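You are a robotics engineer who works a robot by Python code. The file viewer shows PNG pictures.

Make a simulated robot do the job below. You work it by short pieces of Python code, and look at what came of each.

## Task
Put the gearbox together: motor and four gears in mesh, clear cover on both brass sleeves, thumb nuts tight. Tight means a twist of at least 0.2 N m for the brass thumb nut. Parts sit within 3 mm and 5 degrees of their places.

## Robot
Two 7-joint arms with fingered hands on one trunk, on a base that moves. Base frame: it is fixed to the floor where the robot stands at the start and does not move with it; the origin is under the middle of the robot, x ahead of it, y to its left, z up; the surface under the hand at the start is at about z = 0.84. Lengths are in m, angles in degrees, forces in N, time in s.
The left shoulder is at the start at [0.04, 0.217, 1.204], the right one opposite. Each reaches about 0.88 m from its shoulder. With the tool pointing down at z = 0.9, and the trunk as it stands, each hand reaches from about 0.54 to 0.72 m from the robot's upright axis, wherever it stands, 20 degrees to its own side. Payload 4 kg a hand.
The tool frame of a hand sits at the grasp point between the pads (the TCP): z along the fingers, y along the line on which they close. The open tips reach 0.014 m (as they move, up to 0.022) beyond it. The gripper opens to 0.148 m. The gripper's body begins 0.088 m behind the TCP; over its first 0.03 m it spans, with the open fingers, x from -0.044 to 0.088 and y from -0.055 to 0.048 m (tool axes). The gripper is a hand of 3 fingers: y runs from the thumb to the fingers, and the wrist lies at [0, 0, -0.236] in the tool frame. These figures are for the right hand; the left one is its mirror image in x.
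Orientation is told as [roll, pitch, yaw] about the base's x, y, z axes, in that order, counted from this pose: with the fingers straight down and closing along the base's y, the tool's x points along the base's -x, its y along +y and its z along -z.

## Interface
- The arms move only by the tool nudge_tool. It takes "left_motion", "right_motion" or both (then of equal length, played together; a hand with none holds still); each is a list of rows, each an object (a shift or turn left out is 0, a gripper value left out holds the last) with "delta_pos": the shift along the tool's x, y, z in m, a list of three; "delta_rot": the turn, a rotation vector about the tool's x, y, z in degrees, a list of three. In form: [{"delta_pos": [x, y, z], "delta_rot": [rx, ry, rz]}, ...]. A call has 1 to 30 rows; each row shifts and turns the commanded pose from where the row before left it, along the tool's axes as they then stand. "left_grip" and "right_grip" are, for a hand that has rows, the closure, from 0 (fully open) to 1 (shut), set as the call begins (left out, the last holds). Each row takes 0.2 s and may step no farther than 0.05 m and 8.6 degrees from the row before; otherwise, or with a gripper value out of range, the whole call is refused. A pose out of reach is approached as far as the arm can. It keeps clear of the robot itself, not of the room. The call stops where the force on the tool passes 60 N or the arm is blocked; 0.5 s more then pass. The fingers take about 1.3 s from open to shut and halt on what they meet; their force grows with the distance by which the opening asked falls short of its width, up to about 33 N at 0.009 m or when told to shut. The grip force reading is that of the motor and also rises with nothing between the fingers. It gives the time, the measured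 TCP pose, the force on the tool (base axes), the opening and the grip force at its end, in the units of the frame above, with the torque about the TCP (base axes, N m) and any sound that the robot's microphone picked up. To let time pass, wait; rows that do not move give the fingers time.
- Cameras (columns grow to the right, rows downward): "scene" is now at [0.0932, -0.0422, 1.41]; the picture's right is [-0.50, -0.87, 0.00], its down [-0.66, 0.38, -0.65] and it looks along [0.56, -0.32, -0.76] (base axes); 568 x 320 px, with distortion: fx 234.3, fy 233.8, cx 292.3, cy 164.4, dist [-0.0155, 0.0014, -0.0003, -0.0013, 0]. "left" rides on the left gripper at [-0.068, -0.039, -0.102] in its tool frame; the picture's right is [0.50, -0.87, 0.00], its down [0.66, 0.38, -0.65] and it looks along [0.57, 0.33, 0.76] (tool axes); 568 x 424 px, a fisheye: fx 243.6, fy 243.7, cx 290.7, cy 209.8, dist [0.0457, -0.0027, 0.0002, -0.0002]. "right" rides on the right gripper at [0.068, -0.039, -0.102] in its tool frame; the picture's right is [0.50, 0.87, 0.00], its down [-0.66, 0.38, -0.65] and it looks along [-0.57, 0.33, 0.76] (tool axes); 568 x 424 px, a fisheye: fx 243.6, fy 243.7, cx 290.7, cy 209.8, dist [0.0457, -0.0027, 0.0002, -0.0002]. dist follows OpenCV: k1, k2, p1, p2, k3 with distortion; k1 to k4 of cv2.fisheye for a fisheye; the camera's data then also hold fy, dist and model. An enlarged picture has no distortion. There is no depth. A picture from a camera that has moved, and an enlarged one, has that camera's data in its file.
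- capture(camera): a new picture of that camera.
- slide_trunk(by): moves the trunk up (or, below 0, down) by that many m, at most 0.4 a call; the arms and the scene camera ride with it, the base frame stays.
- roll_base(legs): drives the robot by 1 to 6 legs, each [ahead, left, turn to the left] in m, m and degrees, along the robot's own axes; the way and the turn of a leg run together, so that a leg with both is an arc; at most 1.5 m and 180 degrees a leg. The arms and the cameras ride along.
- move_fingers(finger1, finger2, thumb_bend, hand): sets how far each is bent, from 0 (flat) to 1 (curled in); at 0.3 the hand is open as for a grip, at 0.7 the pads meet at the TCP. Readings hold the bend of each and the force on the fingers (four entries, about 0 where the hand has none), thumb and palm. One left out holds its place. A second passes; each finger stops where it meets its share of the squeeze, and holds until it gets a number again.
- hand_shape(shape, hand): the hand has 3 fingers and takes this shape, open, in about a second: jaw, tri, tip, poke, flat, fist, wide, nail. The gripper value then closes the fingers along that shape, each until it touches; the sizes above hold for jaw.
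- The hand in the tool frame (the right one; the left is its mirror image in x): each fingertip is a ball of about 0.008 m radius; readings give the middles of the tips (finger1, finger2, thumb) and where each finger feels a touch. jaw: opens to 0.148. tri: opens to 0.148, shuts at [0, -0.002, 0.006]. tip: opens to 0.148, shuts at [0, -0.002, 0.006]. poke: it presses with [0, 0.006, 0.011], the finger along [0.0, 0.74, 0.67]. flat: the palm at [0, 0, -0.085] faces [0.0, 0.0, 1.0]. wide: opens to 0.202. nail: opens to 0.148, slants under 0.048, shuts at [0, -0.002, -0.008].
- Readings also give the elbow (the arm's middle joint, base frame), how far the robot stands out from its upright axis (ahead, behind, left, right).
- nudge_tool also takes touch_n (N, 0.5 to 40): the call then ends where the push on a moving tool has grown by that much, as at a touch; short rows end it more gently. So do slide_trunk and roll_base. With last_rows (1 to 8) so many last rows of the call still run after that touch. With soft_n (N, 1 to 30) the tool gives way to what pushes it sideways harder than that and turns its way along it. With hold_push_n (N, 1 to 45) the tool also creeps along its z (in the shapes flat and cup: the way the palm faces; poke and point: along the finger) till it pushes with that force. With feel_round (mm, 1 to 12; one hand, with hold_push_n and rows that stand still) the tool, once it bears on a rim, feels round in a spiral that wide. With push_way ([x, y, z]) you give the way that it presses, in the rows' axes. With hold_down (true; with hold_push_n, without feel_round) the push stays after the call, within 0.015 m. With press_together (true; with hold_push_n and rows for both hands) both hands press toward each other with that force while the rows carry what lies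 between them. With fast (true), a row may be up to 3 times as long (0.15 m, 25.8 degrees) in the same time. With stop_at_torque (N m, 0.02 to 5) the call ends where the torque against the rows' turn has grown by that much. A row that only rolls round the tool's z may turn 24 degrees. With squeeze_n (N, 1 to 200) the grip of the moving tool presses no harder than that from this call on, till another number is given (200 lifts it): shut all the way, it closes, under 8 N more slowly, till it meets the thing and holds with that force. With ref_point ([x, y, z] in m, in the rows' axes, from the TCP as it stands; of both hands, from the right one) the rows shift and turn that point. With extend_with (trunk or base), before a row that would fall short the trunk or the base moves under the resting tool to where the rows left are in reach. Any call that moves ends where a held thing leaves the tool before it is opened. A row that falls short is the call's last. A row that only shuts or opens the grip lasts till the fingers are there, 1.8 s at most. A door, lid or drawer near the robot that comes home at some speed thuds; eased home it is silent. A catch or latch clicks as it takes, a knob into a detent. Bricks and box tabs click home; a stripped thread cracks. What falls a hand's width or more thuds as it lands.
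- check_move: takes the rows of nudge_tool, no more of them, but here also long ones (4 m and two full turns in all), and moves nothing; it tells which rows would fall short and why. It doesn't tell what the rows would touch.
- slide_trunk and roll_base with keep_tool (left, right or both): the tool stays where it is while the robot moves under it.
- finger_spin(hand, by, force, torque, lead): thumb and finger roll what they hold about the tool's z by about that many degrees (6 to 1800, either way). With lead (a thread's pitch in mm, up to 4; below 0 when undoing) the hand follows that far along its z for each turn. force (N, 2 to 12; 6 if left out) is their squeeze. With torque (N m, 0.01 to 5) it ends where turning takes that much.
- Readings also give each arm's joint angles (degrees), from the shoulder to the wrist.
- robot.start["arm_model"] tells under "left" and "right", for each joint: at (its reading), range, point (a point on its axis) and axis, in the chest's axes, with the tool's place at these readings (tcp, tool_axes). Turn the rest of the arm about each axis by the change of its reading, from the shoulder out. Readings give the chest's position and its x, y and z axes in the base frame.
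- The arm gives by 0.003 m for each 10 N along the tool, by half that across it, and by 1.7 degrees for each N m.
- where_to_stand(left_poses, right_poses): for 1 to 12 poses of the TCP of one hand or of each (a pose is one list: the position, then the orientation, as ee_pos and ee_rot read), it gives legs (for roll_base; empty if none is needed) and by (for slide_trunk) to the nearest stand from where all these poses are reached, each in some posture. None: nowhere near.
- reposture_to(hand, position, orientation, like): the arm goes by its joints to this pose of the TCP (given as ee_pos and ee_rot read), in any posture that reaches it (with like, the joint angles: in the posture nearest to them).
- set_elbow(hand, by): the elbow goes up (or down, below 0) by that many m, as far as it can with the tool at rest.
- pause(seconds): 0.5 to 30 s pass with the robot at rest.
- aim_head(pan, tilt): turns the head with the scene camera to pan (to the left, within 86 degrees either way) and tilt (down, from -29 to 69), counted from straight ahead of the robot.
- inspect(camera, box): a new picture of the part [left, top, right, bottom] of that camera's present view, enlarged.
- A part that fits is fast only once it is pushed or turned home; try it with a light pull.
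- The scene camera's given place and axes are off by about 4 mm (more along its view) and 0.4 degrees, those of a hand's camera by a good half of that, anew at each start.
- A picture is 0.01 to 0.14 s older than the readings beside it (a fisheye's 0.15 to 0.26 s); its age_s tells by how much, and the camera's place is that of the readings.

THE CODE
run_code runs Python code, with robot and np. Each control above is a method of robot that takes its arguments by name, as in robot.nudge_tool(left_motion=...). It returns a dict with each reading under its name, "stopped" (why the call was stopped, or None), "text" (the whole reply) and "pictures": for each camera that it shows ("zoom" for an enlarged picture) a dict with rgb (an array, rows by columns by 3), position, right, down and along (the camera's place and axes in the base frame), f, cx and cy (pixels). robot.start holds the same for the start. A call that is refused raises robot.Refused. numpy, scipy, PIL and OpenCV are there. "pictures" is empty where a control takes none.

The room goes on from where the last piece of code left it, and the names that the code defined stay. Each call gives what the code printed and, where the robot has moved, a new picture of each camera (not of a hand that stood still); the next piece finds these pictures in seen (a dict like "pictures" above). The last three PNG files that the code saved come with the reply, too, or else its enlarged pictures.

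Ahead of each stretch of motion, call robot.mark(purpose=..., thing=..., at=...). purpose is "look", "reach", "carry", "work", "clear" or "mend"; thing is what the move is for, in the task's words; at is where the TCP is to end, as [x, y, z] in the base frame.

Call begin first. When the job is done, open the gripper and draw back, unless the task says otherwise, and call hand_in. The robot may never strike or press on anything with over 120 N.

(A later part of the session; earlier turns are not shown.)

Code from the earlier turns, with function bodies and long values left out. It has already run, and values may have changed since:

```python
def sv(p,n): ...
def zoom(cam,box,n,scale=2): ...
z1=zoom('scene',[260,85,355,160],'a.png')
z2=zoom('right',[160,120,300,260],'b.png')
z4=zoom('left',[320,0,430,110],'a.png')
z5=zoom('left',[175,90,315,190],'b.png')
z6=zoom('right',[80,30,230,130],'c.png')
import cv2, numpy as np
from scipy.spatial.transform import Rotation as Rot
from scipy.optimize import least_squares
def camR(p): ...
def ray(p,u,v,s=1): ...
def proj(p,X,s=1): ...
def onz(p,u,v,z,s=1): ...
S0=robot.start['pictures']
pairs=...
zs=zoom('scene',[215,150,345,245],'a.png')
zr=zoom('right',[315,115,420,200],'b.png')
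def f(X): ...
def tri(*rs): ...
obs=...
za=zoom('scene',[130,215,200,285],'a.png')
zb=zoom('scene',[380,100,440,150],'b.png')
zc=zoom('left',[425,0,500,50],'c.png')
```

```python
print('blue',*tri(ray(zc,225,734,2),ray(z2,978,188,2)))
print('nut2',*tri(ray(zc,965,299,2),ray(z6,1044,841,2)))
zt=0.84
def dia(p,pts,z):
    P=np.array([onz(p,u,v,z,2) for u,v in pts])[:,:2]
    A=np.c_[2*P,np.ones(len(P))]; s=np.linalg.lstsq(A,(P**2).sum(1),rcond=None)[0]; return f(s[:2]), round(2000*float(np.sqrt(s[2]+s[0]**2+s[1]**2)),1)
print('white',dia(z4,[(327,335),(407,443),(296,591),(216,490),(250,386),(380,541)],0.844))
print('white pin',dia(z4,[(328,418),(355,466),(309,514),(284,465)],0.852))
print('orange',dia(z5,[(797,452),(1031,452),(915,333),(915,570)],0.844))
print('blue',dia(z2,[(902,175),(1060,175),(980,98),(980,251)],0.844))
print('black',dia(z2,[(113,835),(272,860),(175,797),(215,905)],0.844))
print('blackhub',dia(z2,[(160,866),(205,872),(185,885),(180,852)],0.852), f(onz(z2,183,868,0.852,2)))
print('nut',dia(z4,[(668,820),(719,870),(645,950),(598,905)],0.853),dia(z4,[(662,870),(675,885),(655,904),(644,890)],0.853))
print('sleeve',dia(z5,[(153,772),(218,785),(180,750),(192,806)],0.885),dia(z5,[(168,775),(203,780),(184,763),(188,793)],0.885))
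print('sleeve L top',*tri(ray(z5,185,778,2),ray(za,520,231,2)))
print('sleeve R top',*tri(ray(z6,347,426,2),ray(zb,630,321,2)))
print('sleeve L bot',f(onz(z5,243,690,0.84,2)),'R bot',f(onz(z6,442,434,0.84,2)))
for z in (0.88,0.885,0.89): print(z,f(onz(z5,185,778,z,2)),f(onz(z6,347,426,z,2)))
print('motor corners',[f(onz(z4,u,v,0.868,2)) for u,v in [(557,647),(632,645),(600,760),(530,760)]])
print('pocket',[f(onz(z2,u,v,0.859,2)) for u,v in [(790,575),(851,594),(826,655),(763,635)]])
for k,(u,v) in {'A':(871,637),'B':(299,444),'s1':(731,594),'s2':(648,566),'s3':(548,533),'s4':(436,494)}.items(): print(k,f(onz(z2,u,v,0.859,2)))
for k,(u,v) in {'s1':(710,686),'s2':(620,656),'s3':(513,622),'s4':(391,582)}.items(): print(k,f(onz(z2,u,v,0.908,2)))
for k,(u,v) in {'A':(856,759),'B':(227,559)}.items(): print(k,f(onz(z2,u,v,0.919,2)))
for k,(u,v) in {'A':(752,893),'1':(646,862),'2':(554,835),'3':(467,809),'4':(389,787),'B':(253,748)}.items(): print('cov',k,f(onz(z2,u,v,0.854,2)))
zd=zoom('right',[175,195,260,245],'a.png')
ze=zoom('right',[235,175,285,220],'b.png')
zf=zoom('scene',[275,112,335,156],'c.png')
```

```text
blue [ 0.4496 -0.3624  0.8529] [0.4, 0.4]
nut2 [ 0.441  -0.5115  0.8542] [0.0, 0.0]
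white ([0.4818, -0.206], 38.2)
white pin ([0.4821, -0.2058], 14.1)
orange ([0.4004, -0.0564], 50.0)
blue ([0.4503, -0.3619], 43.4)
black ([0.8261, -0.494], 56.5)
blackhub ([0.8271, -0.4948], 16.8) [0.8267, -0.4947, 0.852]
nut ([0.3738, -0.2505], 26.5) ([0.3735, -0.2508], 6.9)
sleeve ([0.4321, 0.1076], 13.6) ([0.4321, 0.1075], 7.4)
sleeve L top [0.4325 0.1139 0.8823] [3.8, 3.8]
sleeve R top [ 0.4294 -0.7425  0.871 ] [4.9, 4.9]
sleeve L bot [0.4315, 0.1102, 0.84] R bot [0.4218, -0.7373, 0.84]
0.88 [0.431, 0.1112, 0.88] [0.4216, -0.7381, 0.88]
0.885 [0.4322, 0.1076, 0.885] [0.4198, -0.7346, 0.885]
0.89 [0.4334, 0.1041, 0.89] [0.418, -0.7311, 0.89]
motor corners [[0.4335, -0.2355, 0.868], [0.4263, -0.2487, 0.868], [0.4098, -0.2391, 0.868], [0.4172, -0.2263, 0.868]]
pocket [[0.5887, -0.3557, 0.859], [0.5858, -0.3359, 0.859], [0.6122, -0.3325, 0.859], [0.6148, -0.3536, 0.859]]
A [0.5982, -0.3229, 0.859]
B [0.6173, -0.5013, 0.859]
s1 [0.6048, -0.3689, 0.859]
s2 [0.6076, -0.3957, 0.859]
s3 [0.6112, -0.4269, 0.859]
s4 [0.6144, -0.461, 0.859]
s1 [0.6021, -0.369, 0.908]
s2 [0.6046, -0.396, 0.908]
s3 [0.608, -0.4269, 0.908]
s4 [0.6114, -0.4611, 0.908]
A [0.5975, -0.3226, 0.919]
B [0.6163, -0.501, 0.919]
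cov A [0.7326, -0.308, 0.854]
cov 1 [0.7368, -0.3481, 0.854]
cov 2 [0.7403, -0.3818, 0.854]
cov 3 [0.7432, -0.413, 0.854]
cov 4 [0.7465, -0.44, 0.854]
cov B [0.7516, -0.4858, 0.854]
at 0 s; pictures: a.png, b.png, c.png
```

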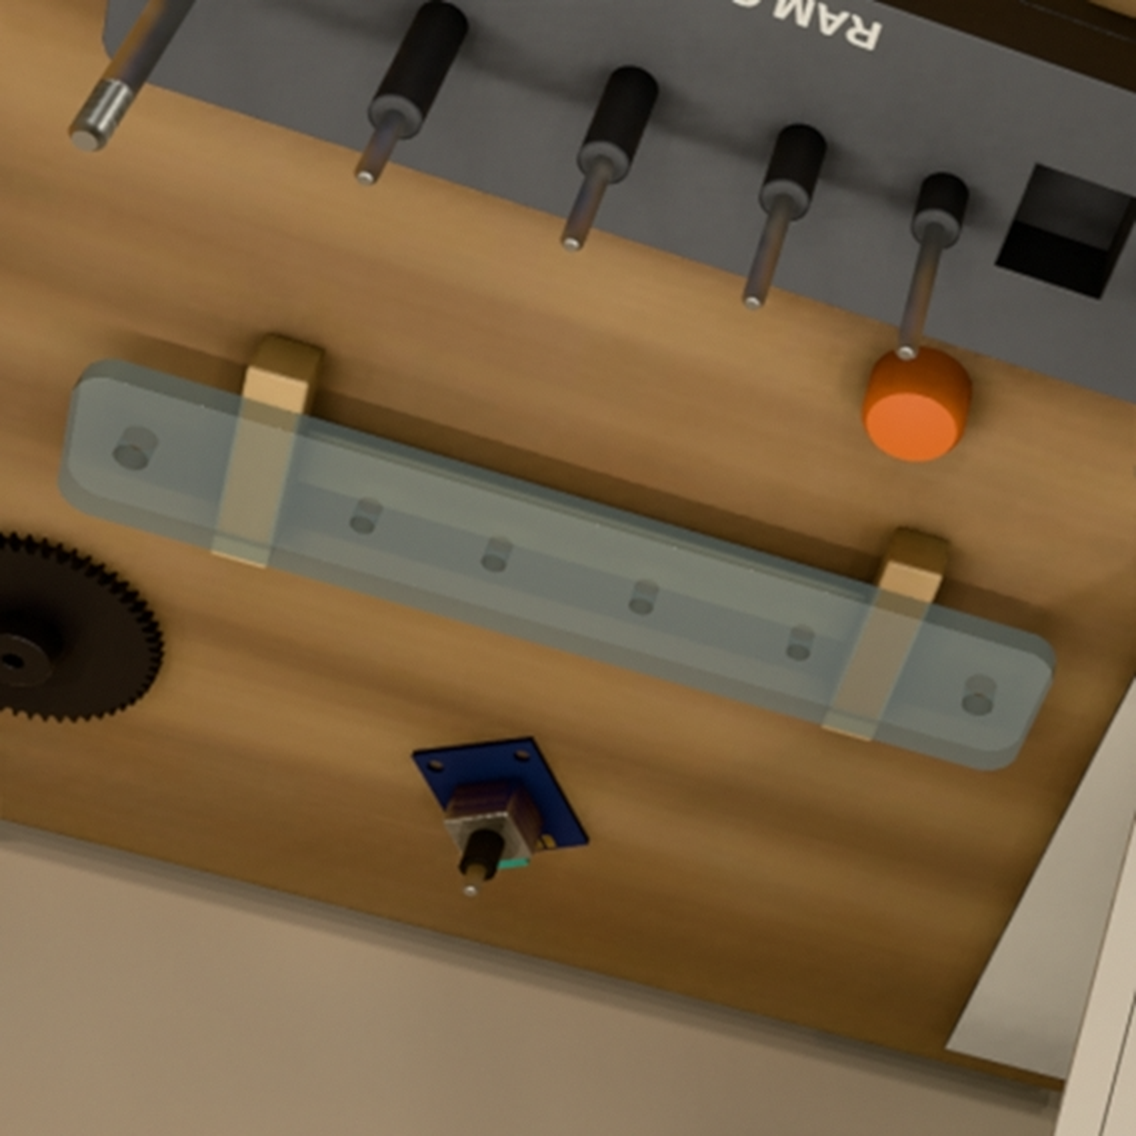

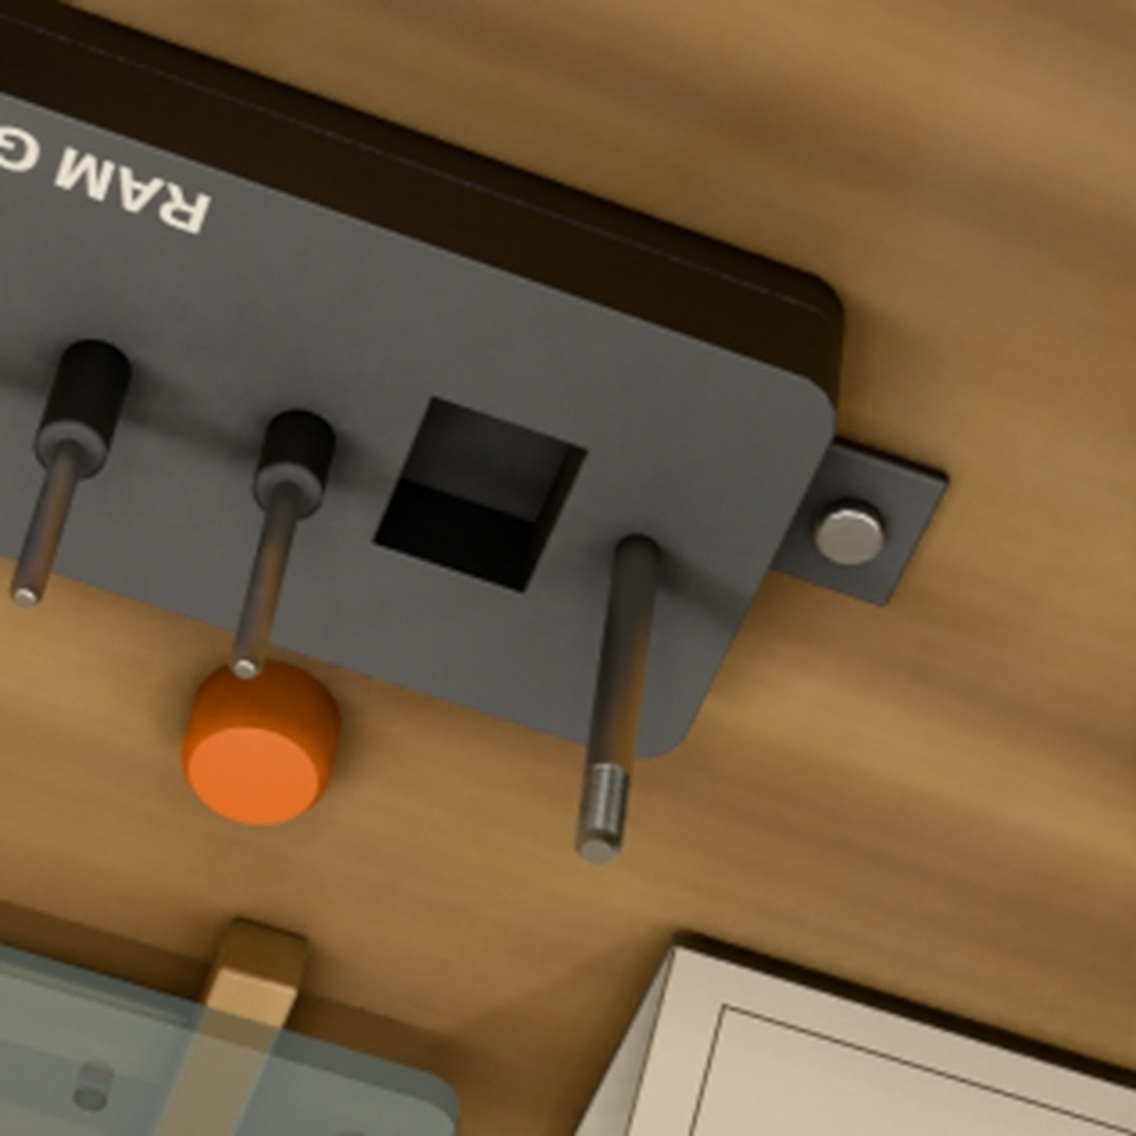

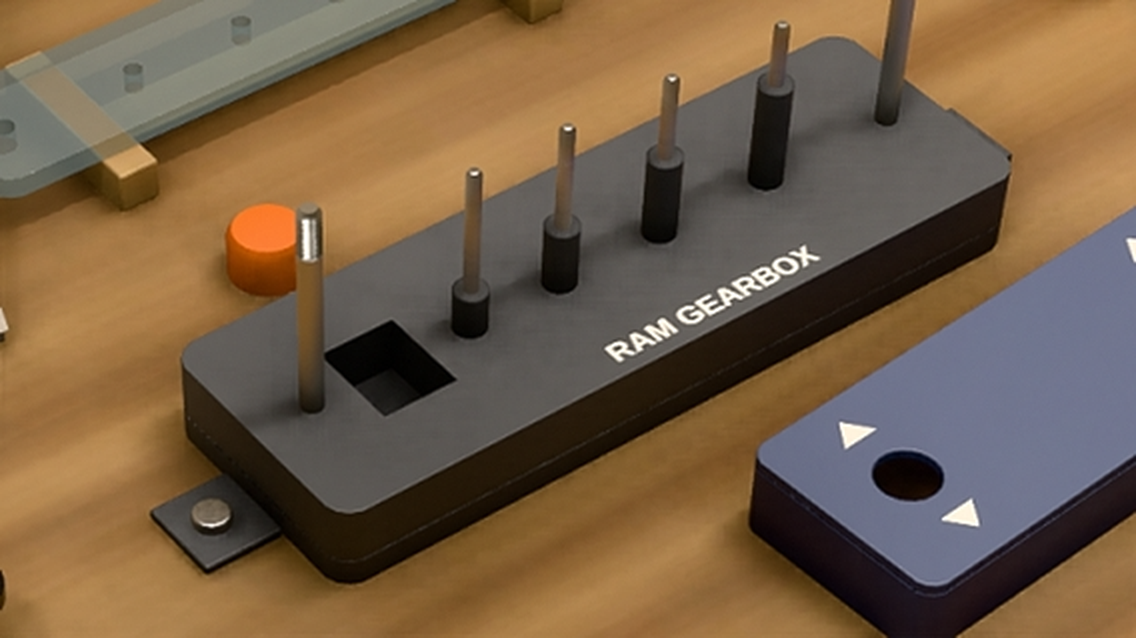

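```python
zoom('scene',[335,40,375,80],'a.png')
zoom('scene',[180,140,230,190],'b.png')
zoom('right',[375,255,415,310],'c.png')
def P(x,y,z,yaw=0): return [x,y,z,0,0,yaw]
for name,L,Rr in [('black',None,[P(.827,-.495,.86)]),
  ('black+box',None,[P(.827,-.495,.86),P(.6,-.32,.9),P(.616,-.5,.95),P(.742,-.397,.86)]),
  ('allR',None,[P(.827,-.495,.86),P(.6,-.32,.9),P(.616,-.5,.95),P(.742,-.397,.86),P(.42,-.738,.88),P(.44,-.51,.86),P(.45,-.36,.86)]),
  ('all',[P(.431,.111,.88),P(.40,-.057,.86),P(.482,-.206,.86),P(.422,-.238,.87),P(.374,-.251,.86),P(.608,-.427,.92)],[P(.827,-.495,.86),P(.6,-.32,.9),P(.616,-.5,.95),P(.742,-.397,.86),P(.42,-.738,.88),P(.44,-.51,.86),P(.45,-.36,.86)]),
  ('all-noblack',[P(.431,.111,.88),P(.40,-.057,.86),P(.482,-.206,.86),P(.422,-.238,.87),P(.374,-.251,.86),P(.608,-.427,.92)],[P(.6,-.32,.9),P(.616,-.5,.95),P(.742,-.397,.86),P(.42,-.738,.88),P(.44,-.51,.86),P(.45,-.36,.86)])]:
    kw={}
    if L: kw['left_poses']=L
    if Rr: kw['right_poses']=Rr
    try: print(name,robot.where_to_stand(**kw)['text'])
    except Exception as e: print(name,e)
```

```text
black legs: [[0.15, -0.3, 0.0], [0.0, 0.0, 60.0]]
by: -0.2
black+box legs: [[0.15, -0.225, 0.0], [0.0, 0.0, 30.0]]
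by: -0.2
allR legs: [[0.075, -0.3, 0.0], [0.0, 0.0, 60.0]]
by: 0.1
all legs: None
by: None
all-noblack legs: None
by: None
at 0 s; pictures: scene, a.png, b.png, c.png
```

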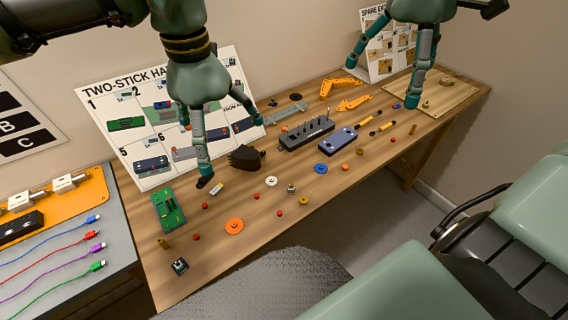

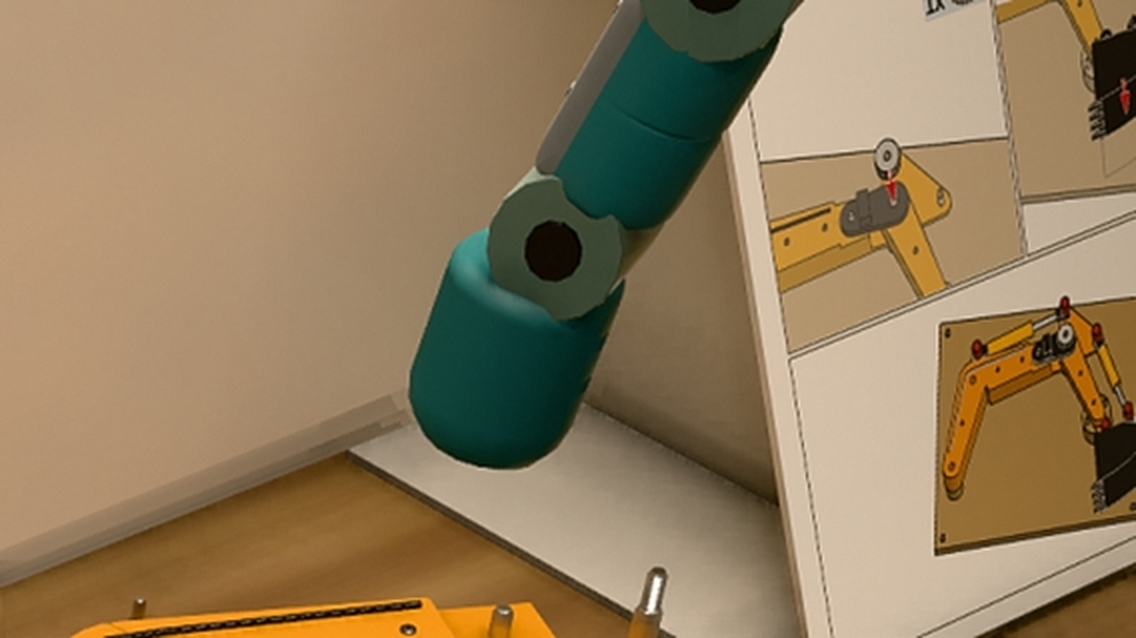

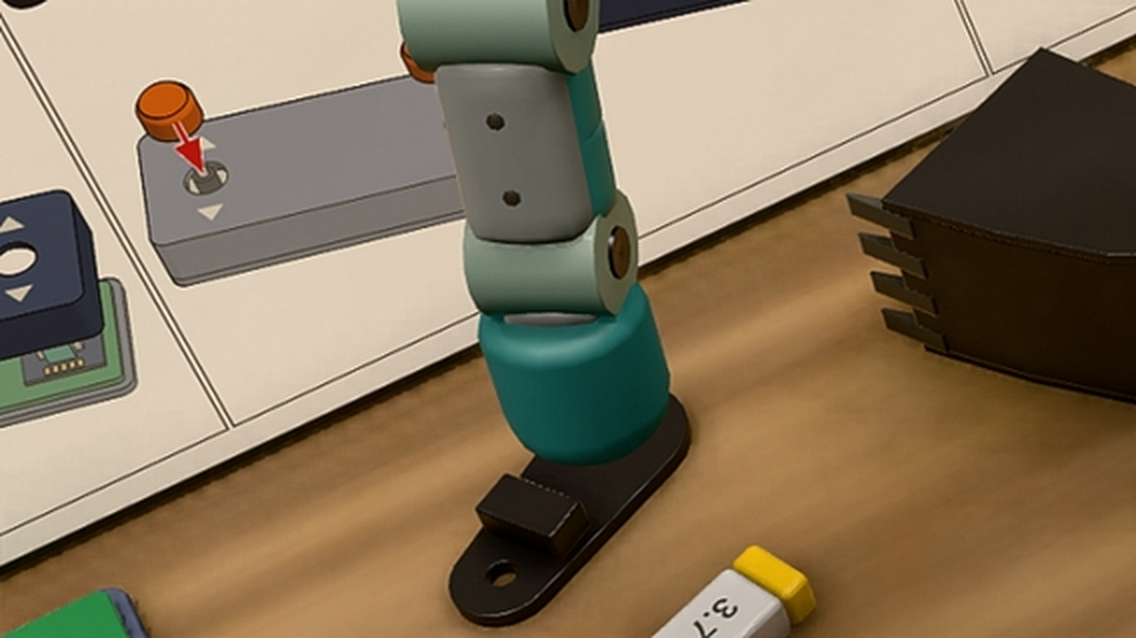

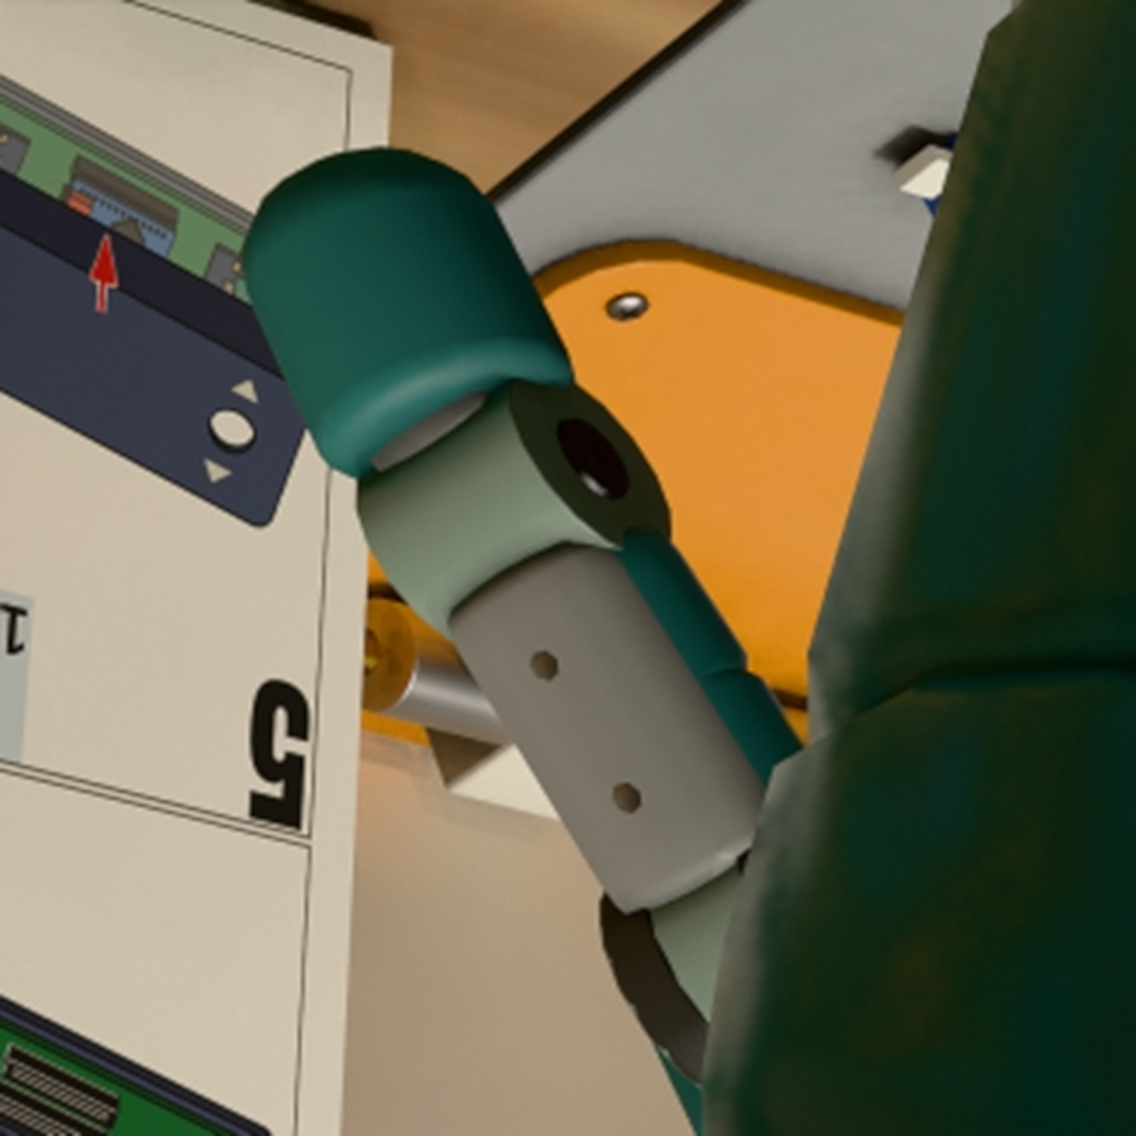

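```python
AM=robot.start['arm_model']
R0=np.diag([-1.,1,-1])
def e2R(e): return Rot.from_euler('xyz',e,degrees=True).as_matrix()@R0
def R2e(R): return Rot.from_matrix(R@R0.T).as_euler('xyz',degrees=True)
def fk(h,q):
    m=AM[h]; R=np.eye(3); t=np.zeros(3); pts=[]
    for i in range(7):
        p=np.array(m['point'][i]); a=np.array(m['axis'][i]); a=a/np.linalg.norm(a)
        pts.append(R@p+t)
        Ri=Rot.from_rotvec(a*np.radians(q[i]-m['at'][i])).as_matrix()
        t=t+R@(p-Ri@p); R=R@Ri
    return R@np.array(m['tcp'])+t, R@np.array(m['tool_axes']).T, pts
for h in ('left','right'): print(fk(h,AM[h]['at'])[:2])
print('table edge',[f(onz(S0['left'],u,v,0.84)) for u,v in [(226,210),(524,42),(76,72)]],[f(onz(S0['right'],u,v,0.84)) for u,v in [(100,27),(300,66),(415,131)]])
print('wall edge',[f(onz(z2,u,v,0.84,2)) for u,v in [(45,930),(735,1100)]], 'sheet corner',f(onz(z2,888,800,0.84,2)),f(onz(z2,735,1098,0.84,2)))
for name,L,Rr in [('L1',[P(.431,.111,.88),P(.40,-.057,.86),P(.482,-.206,.86),P(.422,-.238,.87),P(.374,-.251,.86),P(.608,-.427,.92)],None),
 ('L2',[P(.431,.111,.88),P(.40,-.057,.86),P(.608,-.427,.92)],None),
 ('R1',None,[P(.482,-.206,.86),P(.422,-.238,.87),P(.374,-.251,.86),P(.608,-.427,.92),P(.45,-.36,.86)]),
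 ('R2',None,[P(.482,-.206,.86),P(.422,-.238,.87),P(.374,-.251,.86),P(.608,-.427,.92),P(.45,-.36,.86),P(.40,-.057,.86),P(.827,-.495,.86)]),
 ('R3',None,[P(.482,-.206,.86),P(.422,-.238,.87),P(.374,-.251,.86),P(.608,-.427,.92),P(.45,-.36,.86),P(.40,-.057,.86),P(.827,-.495,.86),P(.42,-.738,.88)]),
 ]:
    kw={}
    if L: kw['left_poses']=L
    if Rr: kw['right_poses']=Rr
    try: print(name,robot.where_to_stand(**kw)['text'])
    except Exception as e: print(name,e)
zoom('left',[200,100,560,424],'a.png')
zoom('right',[200,0,560,300],'b.png')
```

```text
(array([ 0.4354, -0.0847, -0.0836]), array([[-1.    , -0.0005,  0.0071],
       [-0.0005,  1.    , -0.0043],
       [-0.0071, -0.0043, -1.    ]]))
(array([ 0.327 , -0.3952,  0.0048]), array([[-1.    ,  0.0022,  0.0076],
       [ 0.0022,  1.    , -0.0031],
       [-0.0076, -0.003 , -1.    ]]))
table edge [[0.2954, 0.1513, 0.84], [0.3617, -0.5161, 0.84], [0.698, 0.2026, 0.84]] [[0.3927, -0.7985, 0.84], [0.3132, -0.3941, 0.84], [0.2895, -0.1178, 0.84]]
wall edge [[0.9037, -0.5359, 0.84], [0.8695, -0.2596, 0.84]] sheet corner [0.6771, -0.28, 0.84] [0.8682, -0.2601, 0.84]
L1 legs: [[0.075, -0.45, 0.0]]
by: 0.0
L2 legs: [[0.075, -0.375, 0.0], [0.0, 0.0, -15.0]]
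by: 0.0
R1 legs: [[0.075, -0.075, 0.0]]
by: 0.0
R2 legs: [[0.15, -0.3, 0.0], [0.0, 0.0, 30.0]]
by: -0.3
R3 legs: [[0.15, -0.3, 0.0], [0.0, 0.0, 30.0]]
by: -0.3
at 0 s; pictures: scene, a.png, b.png
```

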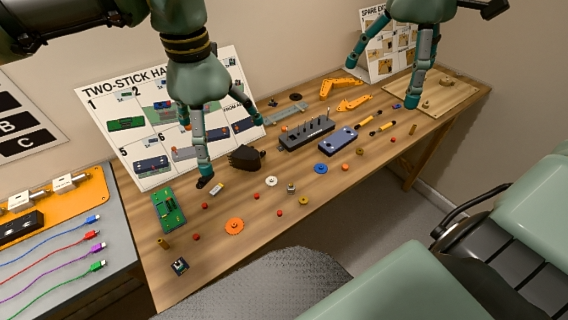

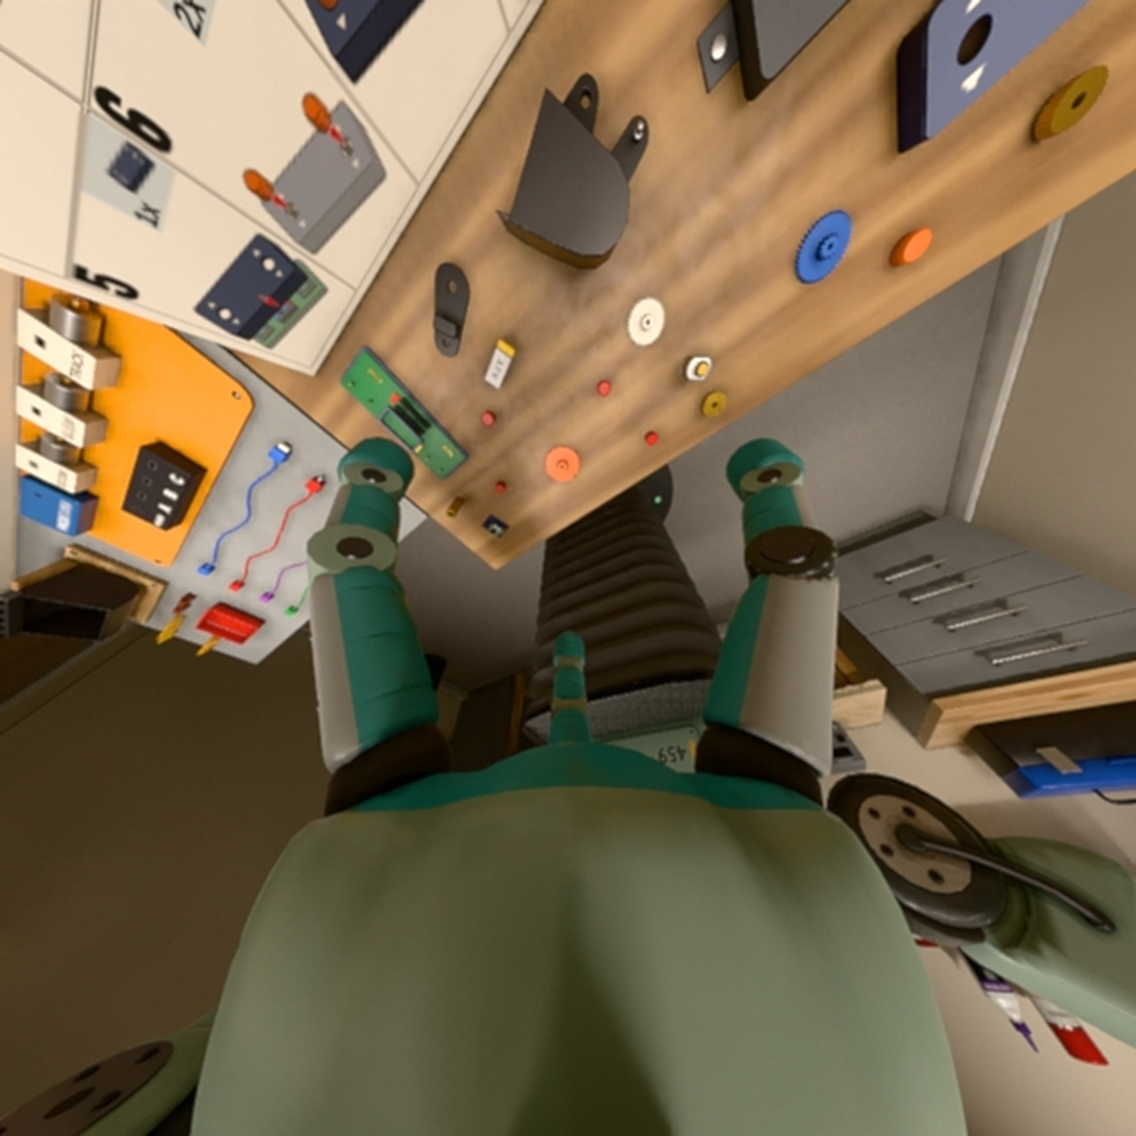

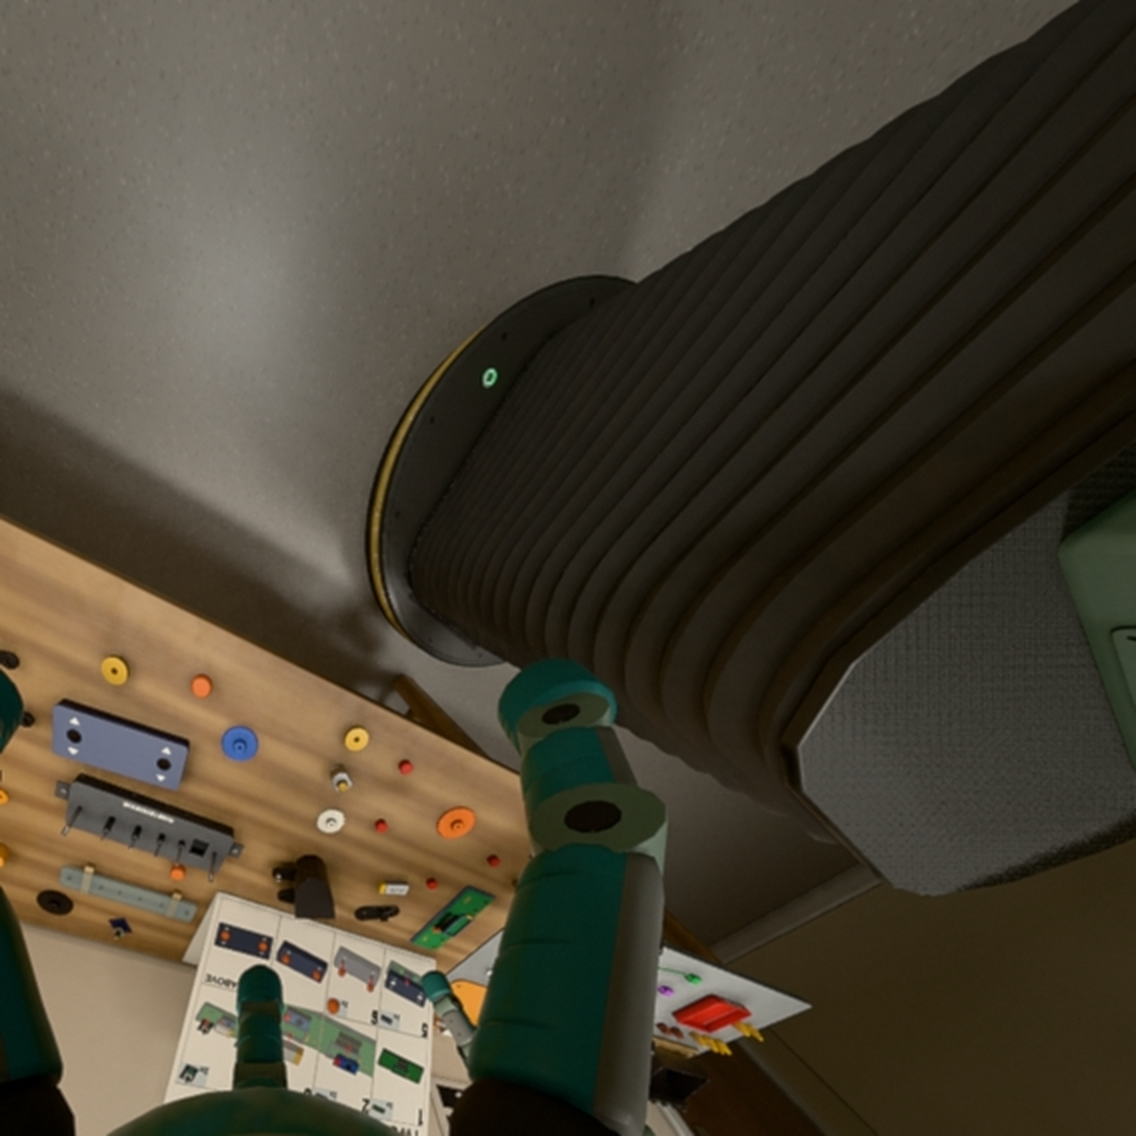

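```python
import time
t=time.time()
r=robot.where_to_stand(right_poses=[P(.55,-.2,.86)]); print({k:v for k,v in r.items() if k!='pictures'},time.time()-t)
t=time.time()
r=robot.check_move(right_motion=[{'delta_pos':[-0.1,0.1,0.33],'delta_rot':[0,0,0]}]); print({k:v for k,v in r.items() if k!='pictures'},time.time()-t)
t=time.time()
r=robot.check_move(left_motion=[{'delta_pos':[0.014,0.2,0.0]},{'delta_pos':[0.0,0.,0.24]}]); print(r['text'],time.time()-t)
print('cabinet floor',f(onz(S0['left'],523,172,0.0)),f(onz(S0['left'],475,190,0.0)))
print('right wall',f(onz(S0['scene'],395,172,0.0)),f(onz(S0['scene'],455,205,0.0)))
```

```text
{'stopped': None, 'text': 'legs: []\nby: 0.0', 'legs': [], 'by': 0.0} 0.40216755867004395
{'stopped': None, 'text': 'every row is in reach\nright fingertips at the last pose, as now bent (base frame): [[0.364, -0.258, 0.869], [0.506, -0.259, 0.869], [0.435, -0.381, 0.869]]', 'every row is in reach': '', 'right fingertips at the last pose, as now bent (base frame)': [[0.364, -0.258, 0.869], [0.506, -0.259, 0.869], [0.435, -0.381, 0.869]]} 0.19354248046875
every row is in reach
left fingertips at the last pose, as now bent (base frame): [[0.499, 0.153, 0.871], [0.357, 0.152, 0.87], [0.429, 0.029, 0.871]] 0.1961359977722168
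cabinet floor [-0.9631, -1.3572, 0.0] [-0.91, -0.8745, 0.0]
right wall [0.6729, -1.2903, -0.0] [0.2498, -1.4364, 0.0]
at 0 s; pictures: scene
```

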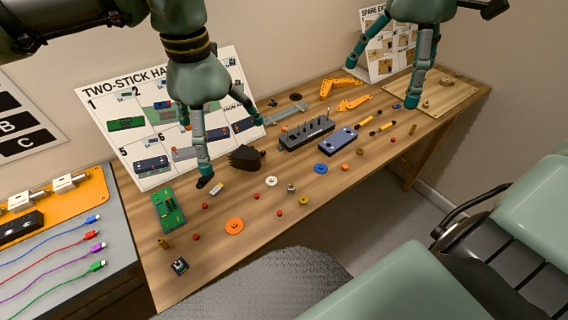

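```python
last=robot.start
def pose(h,r=None):
    r=r or last
    return np.array(r[h+'_ee_pos'],float), e2R(r[h+'_ee_rot'])
def rel(p0,R0_,p1,R1):
    return {'delta_pos':(R0_.T@(np.array(p1)-p0)).tolist(),'delta_rot':Rot.from_matrix(R0_.T@R1).as_rotvec(degrees=True).tolist()}
p0,Rr0=pose('right')
xs=[0.2,0.26,0.32,0.38,0.44,0.5,0.56,0.6,0.64,0.68]
for dz in (0.0,-0.1):
  print('trunk',dz)
  for y in [0.2,0.1,0.0,-0.1,-0.2,-0.3,-0.4,-0.5,-0.6]:
    s=''
    for x in xs:
        r=robot.where_to_stand(right_poses=[P(x,y,.86-dz)])
        s+=(' ok ' if r['legs']==[] and r['by']==0 else (' tr ' if r['legs']==[] else '  . '))
    print('%5.2f'%y,s)
```

```text
trunk 0.0
 0.20   .  tr   .   .   .   .   .   .   .   . 
 0.10   .  ok  ok  ok  ok   .   .   .   .   . 
 0.00  tr  ok  ok  tr  ok   .   .   .   .   . 
-0.10   .  ok  ok  ok  tr  tr   .   .   .   . 
-0.20   .   .  ok  ok  tr  ok  tr   .   .   . 
-0.30  tr  tr  ok  ok  ok  ok   .   .   .   . 
-0.40  tr  ok  ok  ok  ok  ok   .   .   .   . 
-0.50  ok  ok  ok  ok  ok   .   .   .   .   . 
-0.60  ok  ok  ok  tr   .   .   .   .   .   . 
trunk -0.1
 0.20   .   .   .   .   .   .   .   .   .   . 
 0.10  tr  tr  tr  tr  tr   .   .   .   .   . 
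 0.00  ok  ok  ok   .  tr   .   .   .   .   . 
-0.10  tr  tr  ok  tr   .   .   .   .   .   . 
-0.20   .   .  ok  ok  tr  ok  ok   .   .   . 
-0.30   .   .  ok  ok  ok  ok  ok   .   .   . 
-0.40   .  ok  ok  ok  ok  ok   .   .   .   . 
-0.50  ok  ok  ok  ok  ok   .   .   .   .   . 
-0.60  ok  ok  ok  ok   .   .   .   .   .   .
at 0 s; pictures: scene
```

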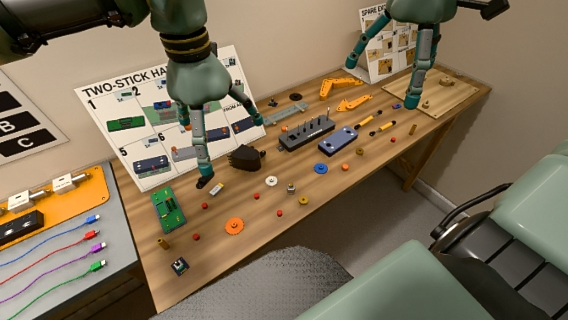

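```python
xs=[0.2,0.26,0.32,0.38,0.44,0.5,0.56,0.6,0.64,0.68]
ex=set()
for dz in (0.0,):
  for y in [0.2,0.1,0.0,-0.1,-0.2,-0.3,-0.4,-0.5,-0.6]:
    s=''
    for x in xs:
        r=robot.check_move(right_motion=[rel(p0,Rr0,[x,y,0.95],R0),{'delta_pos':[0,0,0.09]}] if y<-0.25 else [{'delta_pos':[0,0,0.25]},rel(p0-[0,0,.25],Rr0,[x,y,0.86],R0)])
        ok='every row' in r['text']
        s+=(' ok ' if ok else '  . ')
        if not ok and len(ex)<12: ex.add((x,y,r['text'][:400]))
    print('%5.2f'%y,s)
for e in ex: print(e)
```

```text
0.20   .   .   .   .   .   .   .   .   .   . 
 0.10   .   .   .   .   .   .   .   .   .   . 
 0.00   .   .   .   .   .   .   .   .   .   . 
-0.10   .   .   .   .   .   .   .   .   .   . 
-0.20   .   .   .   .   .   .   .   .   .   . 
-0.30   .   .  ok  ok  ok   .   .   .   .   . 
-0.40   .  ok  ok  ok  ok  ok   .   .   .   . 
-0.50  ok  ok  ok  ok  ok  ok   .   .   .   . 
-0.60  ok  ok  ok  ok  ok   .   .   .   .   . 
(0.32, 0.2, 'right hand would fall short: row 2 (row 2: joint 1, 2, 7 at its end (1 is at the shoulder); short by 0.373 m and 0.0 degrees; the last pose is in reach with the trunk moved by -0.05 m; with extend_with the robot looks for a place from which the rows are in reach)\nright fingertips at the last pose, as now bent (base frame): [[0.248, 0.243, 0.856], [0.39, 0.243, 0.856], [0.319, 0.12, 0.856]]')
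(0.26, 0.1, 'right hand would fall short: row 2 (row 2: joint 1, 4, 7 at its end (1 is at the shoulder); short by 0.305 m and 0.0 degrees; another posture of the arm reaches the last pose; with extend_with the robot looks for a place from which the rows are in reach)\nright fingertips at the last pose, as now bent (base frame): [[0.188, 0.143, 0.856], [0.33, 0.143, 0.856], [0.259, 0.02, 0.856]]')
(0.2, 0.1, 'right hand would fall short: row 2 (row 2: joint 4 at its end (1 is at the shoulder); short by 0.392 m and 0.0 degrees; the last pose is in reach with the trunk moved by -0.05 m; with extend_with the robot looks for a place from which the rows are in reach)\nright fingertips at the last pose, as now bent (base frame): [[0.128, 0.143, 0.856], [0.27, 0.143, 0.856], [0.199, 0.02, 0.857]]')
(0.68, 0.2, 'right hand would fall short: row 2 (row 2: the arm would meet the other arm; short by 0.494 m and 0.0 degrees; no clear posture reaches the last pose from here; it does with the base 0.141 m ahead and 0.141 to the left; with extend_with the robot looks for a place from which the rows are in reach)\nright fingertips at the last pose, as now bent (base frame): [[0.608, 0.242, 0.856], [0.75, 0.242, 0.')
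(0.2, 0.2, 'right hand would fall short: row 2 (row 2: joint 4 at its end (1 is at the shoulder); short by 0.476 m and 0.0 degrees; no clear posture reaches the last pose from here; it does with the base -0.071 m ahead and 0.071 to the left; it does with the tool turned by [0.0, 15.0, 0.0] degrees about the base axes; with extend_with the robot looks for a place from which the rows are in reach)\nright fingert')
(0.38, 0.2, 'right hand would fall short: row 2 (row 2: joint 1, 2 at its end (1 is at the shoulder); short by 0.374 m and 0.0 degrees; the last pose is in reach with the trunk moved by 0.1 m; with extend_with the robot looks for a place from which the rows are in reach)\nright fingertips at the last pose, as now bent (base frame): [[0.308, 0.243, 0.856], [0.45, 0.243, 0.856], [0.379, 0.12, 0.856]]')
(0.44, 0.2, 'right hand would fall short: row 2 (row 2: joint 1, 2 at its end (1 is at the shoulder); short by 0.381 m and 0.0 degrees; no clear posture reaches the last pose from here; it does with the base 0.071 m ahead and 0.071 to the left; it does with the tool turned by [11.0, 11.0, 0.0] degrees about the base axes; with extend_with the robot looks for a place from which the rows are in reach)\nright fing')
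(0.6, 0.2, 'right hand would fall short: row 2 (row 2: the arm would meet the other arm; short by 0.454 m and 0.0 degrees; no clear posture reaches the last pose from here; it does with the base 0.141 m ahead and 0.141 to the left; it does with the tool turned by [21.0, -21.0, 0.0] degrees about the base axes; with extend_with the robot looks for a place from which the rows are in reach)\nright fingertips at t')
(0.64, 0.2, 'right hand would fall short: row 2 (row 2: the arm would meet the other arm; short by 0.476 m and 0.0 degrees; no clear posture reaches the last pose from here; it does with the base 0.141 m ahead and 0.141 to the left; with extend_with the robot looks for a place from which the rows are in reach)\nright fingertips at the last pose, as now bent (base frame): [[0.568, 0.243, 0.856], [0.71, 0.242, 0.')
(0.56, 0.2, 'right hand would fall short: row 2 (row 2: the arm would meet the other arm; short by 0.434 m and 0.0 degrees; no clear posture reaches the last pose from here; it does with the base 0.071 m ahead and 0.071 to the left; it does with the tool turned by [21.0, -21.0, 0.0] degrees about the base axes; with extend_with the robot looks for a place from which the rows are in reach)\nright fingertips at t')
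(0.5, 0.2, 'right hand would fall short: row 2 (row 2: the arm would meet the other arm; short by 0.41 m and 0.0 degrees; no clear posture reaches the last pose from here; it does with the base 0.071 m ahead and 0.071 to the left; it does with the tool turned by [15.0, 0.0, 0.0] degrees about the base axes; with extend_with the robot looks for a place from which the rows are in reach)\nright fingertips at the ')
(0.26, 0.2, 'right hand would fall short: row 2 (row 2: joint 1, 4, 7 at its end (1 is at the shoulder); short by 0.394 m and 0.0 degrees; the last pose is in reach with the trunk moved by 0.05 m; with extend_with the robot looks for a place from which the rows are in reach)\nright fingertips at the last pose, as now bent (base frame): [[0.188, 0.243, 0.856], [0.33, 0.243, 0.856], [0.259, 0.12, 0.856]]')
at 0 s; pictures: scene
```

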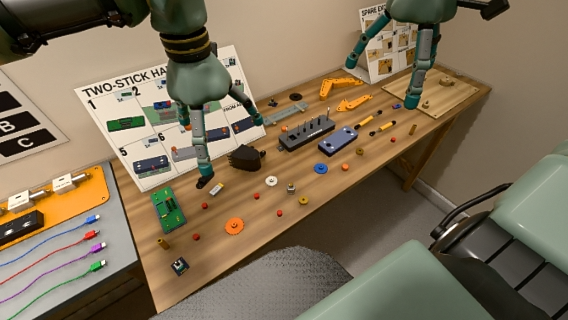

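```python
def chest(stand):
    x,y,hd,dz=stand; Rc=Rot.from_euler('z',hd,degrees=True).as_matrix()
    return np.array([x,y,1.2+dz])+Rc@np.array([0.0098,-0.0008,0]),Rc
def ik(h,p,R,stand,q0,elb=None,w=0.0005):
    c,Rc=chest(stand); pl=Rc.T@(np.array(p)-c); Rl=Rc.T@R
    lo,hi=np.array(AM[h]['range']).T
    def res(q):
        t,Rq,pts=fk(h,q)
        e=[t-pl,0.3*Rot.from_matrix(Rl.T@Rq).as_rotvec()]
        if elb is not None: e.append([0.05*(pts[3][2]+c[2]-elb)])
        else: e.append(w*np.radians(q-np.array(q0)))
        return np.concatenate(e)
    s=least_squares(res,np.clip(q0,lo+1,hi-1),bounds=(lo,hi),x_scale=50)
    t,Rq,pts=fk(h,s.x)
    return s.x,np.linalg.norm(t-pl),Rc@pts[3]+c
def Ry(y): return e2R([0,0,y])
rng=np.random.default_rng(0)
st=(0.12,-0.33,30,0)
sol=[]
for i in range(30):
    lo,hi=np.array(AM['right']['range']).T
    q,e,el=ik('right',[.605,-.4,.92],Ry(0),st,rng.uniform(lo,hi),elb=1.17)
    if e<1e-3 and not any(np.abs(q-s).max()<5 for s in sol): sol.append(q); print(np.round(q),el)
```

```text
[ 116.  -23.  135.  126.  -77.  -58. -137.] [ 0.4805 -0.2272  1.335 ]
[ -66.  121.   48.  126. -114.   78.  161.] [ 0.5884 -0.655   1.2692]
[  79.   65.  -86.  126. -131.  106.  148.] [ 0.5816 -0.6781  1.17  ]
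[  79.   65.  -86.  126.  117. -106.   35.] [ 0.5816 -0.678   1.17  ]
[-66. 121.  48. 126. 110. -78.  25.] [ 0.5885 -0.6548  1.2692]
[116. -23. 135. 126.  72.  58.  12.] [ 0.4804 -0.2272  1.3351]
at 0 s; pictures: none, as the robot has not moved
```

```python
from scipy.interpolate import PchipInterpolator, CubicSpline
from scipy.spatial.transform import Slerp
LOG=[]
def upd(r,show=None):
    global last
    last=r; LOG.append({k:v for k,v in r.items() if k!='pictures'})
    if show:
        for h in ([show] if isinstance(show,str) else show):
            print(h,'t',r['clock'],'stop:',r['stopped'],'| pos',r[h+'_ee_pos'],'rot',r[h+'_ee_rot'],'F',r[h+'_contact_force'],'M',r[h+'_moment'],'w',r[h+'_width'],'gf',r[h+'_finger_force'])
            print('   tips',r[h+'_fingertips'],'bend',r[h+'_bend'],'ff',r[h+'_finger forces'],'q',r[h+'_joint angles'])
        extra=[l for l in r['text'].split('\n') if not any(l.startswith(k) for k in robot.start.keys()) or 'touch' in l or 'sound' in l]
        if extra: print('   ',extra)
    return r
def rows_path(h,wps,R1=None,v=0.03,w=7.0,start=None,rot_span=(0,1),nmin=3):
    """smooth path from the present pose through waypoints; v = peak step per row"""
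    p0,Ra=start or pose(h); R1=Ra if R1 is None else R1
    W=np.array([p0]+[np.array(x,float) for x in wps])
    d=np.r_[0,np.cumsum(np.linalg.norm(np.diff(W,axis=0),axis=1)+1e-6)]
    sp=PchipInterpolator(d/d[-1],W) if len(W)>2 else (lambda s: W[0]+np.outer(s,W[1]-W[0]))
    rv=Rot.from_matrix(Ra.T@R1).as_rotvec() if not isinstance(R1,(int,float)) else np.array([0,0,-np.radians(R1)])
    for n in range(nmin,61):
        t=np.linspace(0,1,n+1); s=0.35*t+0.65*(3*t**2-2*t**3)
        Pp=sp(s); u=np.clip((s-rot_span[0])/(rot_span[1]-rot_span[0]),0,1)
        Rs=[Ra@Rot.from_rotvec(rv*x).as_matrix() for x in u]
        if np.linalg.norm(np.diff(Pp,axis=0),axis=1).max()<=v and np.degrees(np.linalg.norm(rv))*np.diff(u).max()<=w: break
    return [rel(Pp[i],Rs[i],Pp[i+1],Rs[i+1]) for i in range(n)]
def G(wd): return float(np.clip(1-wd/0.148,0,1))
def go(h,wps,R1=None,grip=None,v=0.03,w=7.0,rot_span=(0,1),check=True,**kw):
    rows=rows_path(h,wps,R1,v,w,rot_span=rot_span)
    assert len(rows)<=30,len(rows)
    if check:
        c=robot.check_move(**{h+'_motion':rows})
        if 'every row' not in c['text']: print('CHECK:',c['text']); raise RuntimeError('not reachable')
    a={h+'_motion':rows}; a.update(kw)
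    if grip is not None: a[h+'_grip']=grip
    return upd(robot.nudge_tool(**a),h)
robot.mark(purpose='reach',thing='brass sleeve',at=[0.431,0.110,0.93])
r=go('left',[[0.433,0.08,1.01],[0.431,0.110,0.93]],Ry(0),grip=G(0.032),v=0.035)
print(r['text'])
```

```text
left t 3.7 stop: None | pos [0.4276, 0.1127, 0.9312] rot [0.0, 0.2, 0.0] F [-0.2, 0.0, -0.1] M [-0.02, 0.02, 0.0] w 0.033 gf 0.1
   tips [[-0.0204, 0.0123, 0.0056], [0.0201, 0.0108, 0.0057], [0.0001, -0.0238, 0.0057]] bend [0.62, 0.62, 0.61] ff [0.1, 0.0, 0.0, 0.0, 0.0, 0.0] q [90.5, 31.8, -97.5, 115.7, -123.8, 100.2, -36.8]
    ["left joints allow a turn about the tool's z of: [140.0, -240.0]"]
clock: 3.7
left_ee_pos: [0.4276, 0.1127, 0.9312]
left_ee_rot: [0.0, 0.2, 0.0]
left_contact_force: [-0.2, 0.0, -0.1]
left_moment: [-0.02, 0.02, 0.0]
left_width: 0.033
left_finger_force: 0.1
left_shape: jaw
left_bend: [0.62, 0.62, 0.61]
left_finger forces: [0.1, 0.0, 0.0, 0.0, 0.0, 0.0]
left_fingertips: [[-0.0204, 0.0123, 0.0056], [0.0201, 0.0108, 0.0057], [0.0001, -0.0238, 0.0057]]
left_joint angles: [90.5, 31.8, -97.5, 115.7, -123.8, 100.2, -36.8]
left_elbow: [0.3671, 0.3822, 1.2046]
right_ee_pos: [0.3361, -0.4005, 1.2017]
right_ee_rot: [0.1, 0.0, -0.1]
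right_contact_force: [0.2, 0.6, -0.5]
right_moment: [-0.02, -0.02, 0.01]
right_width: 0.148
right_finger_force: 0.0
right_shape: jaw
right_bend: [0.3, 0.3, 0.3]
right_finger forces: [0.1, 0.0, 0.0, 0.0, 0.0, 0.0]
right_fingertips: [[0.0717, 0.0402, 0.006], [-0.0715, 0.0412, 0.0058], [0.0003, -0.0821, 0.0058]]
right_joint angles: [-5.9, 119.9, 27.7, 111.7, -94.4, 117.9, 83.0]
right_elbow: [0.0896, -0.5249, 1.3953]
left joints allow a turn about the tool's z of: [140.0, -240.0]
trunk travel left (down, up): [-0.375, 0.131]
robot x, y, heading: [-0.0005, -0.005, 0.0]
stands out: [0.523, 0.276, 0.447, 0.608]
chest position: [0.0039, -0.0017, 1.2036]
chest axes: [[1.0, 0.0, -0.0036], [0.0, 1.0, 0.0011], [0.0036, -0.0011, 1.0]]
head pan, tilt: [-29.9, 49.3]
at 4 s; pictures: scene, left
```

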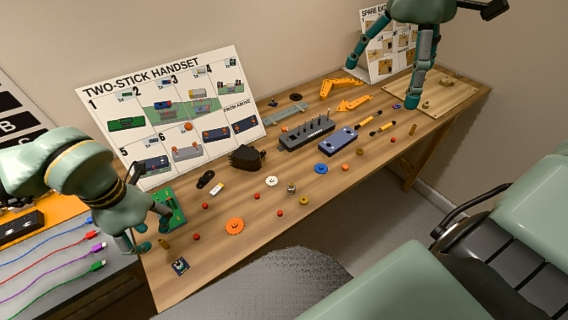

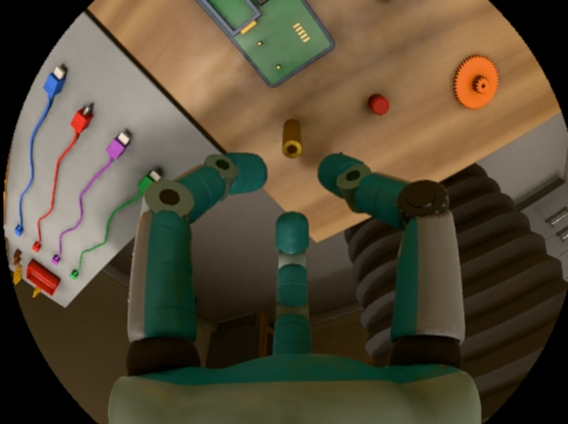

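```python
print({a:b for a,b in seen['left'].items() if a!='rgb'})
l1=zoom('left',[200,90,385,275],'a.png')
s1=zoom('scene',[100,185,200,275],'b.png')
l1b=zoom('left',[255,100,330,175],'c.png')
```

```text
{'position': array([0.4962, 0.0728, 1.0336]), 'right': array([-0.5003, -0.8658, -0.0001]), 'down': array([-0.6543,  0.378 ,  0.6549]), 'along': array([-0.5671,  0.3277, -0.7557]), 'f': 243.6, 'cx': 290.7, 'cy': 209.8, 'fy': 243.7, 'dist': array([ 0.0457, -0.0027,  0.0002, -0.0002]), 'model': 'fisheye', 'age_s': 0.213}
at 4 s; pictures: a.png, b.png, c.png
```

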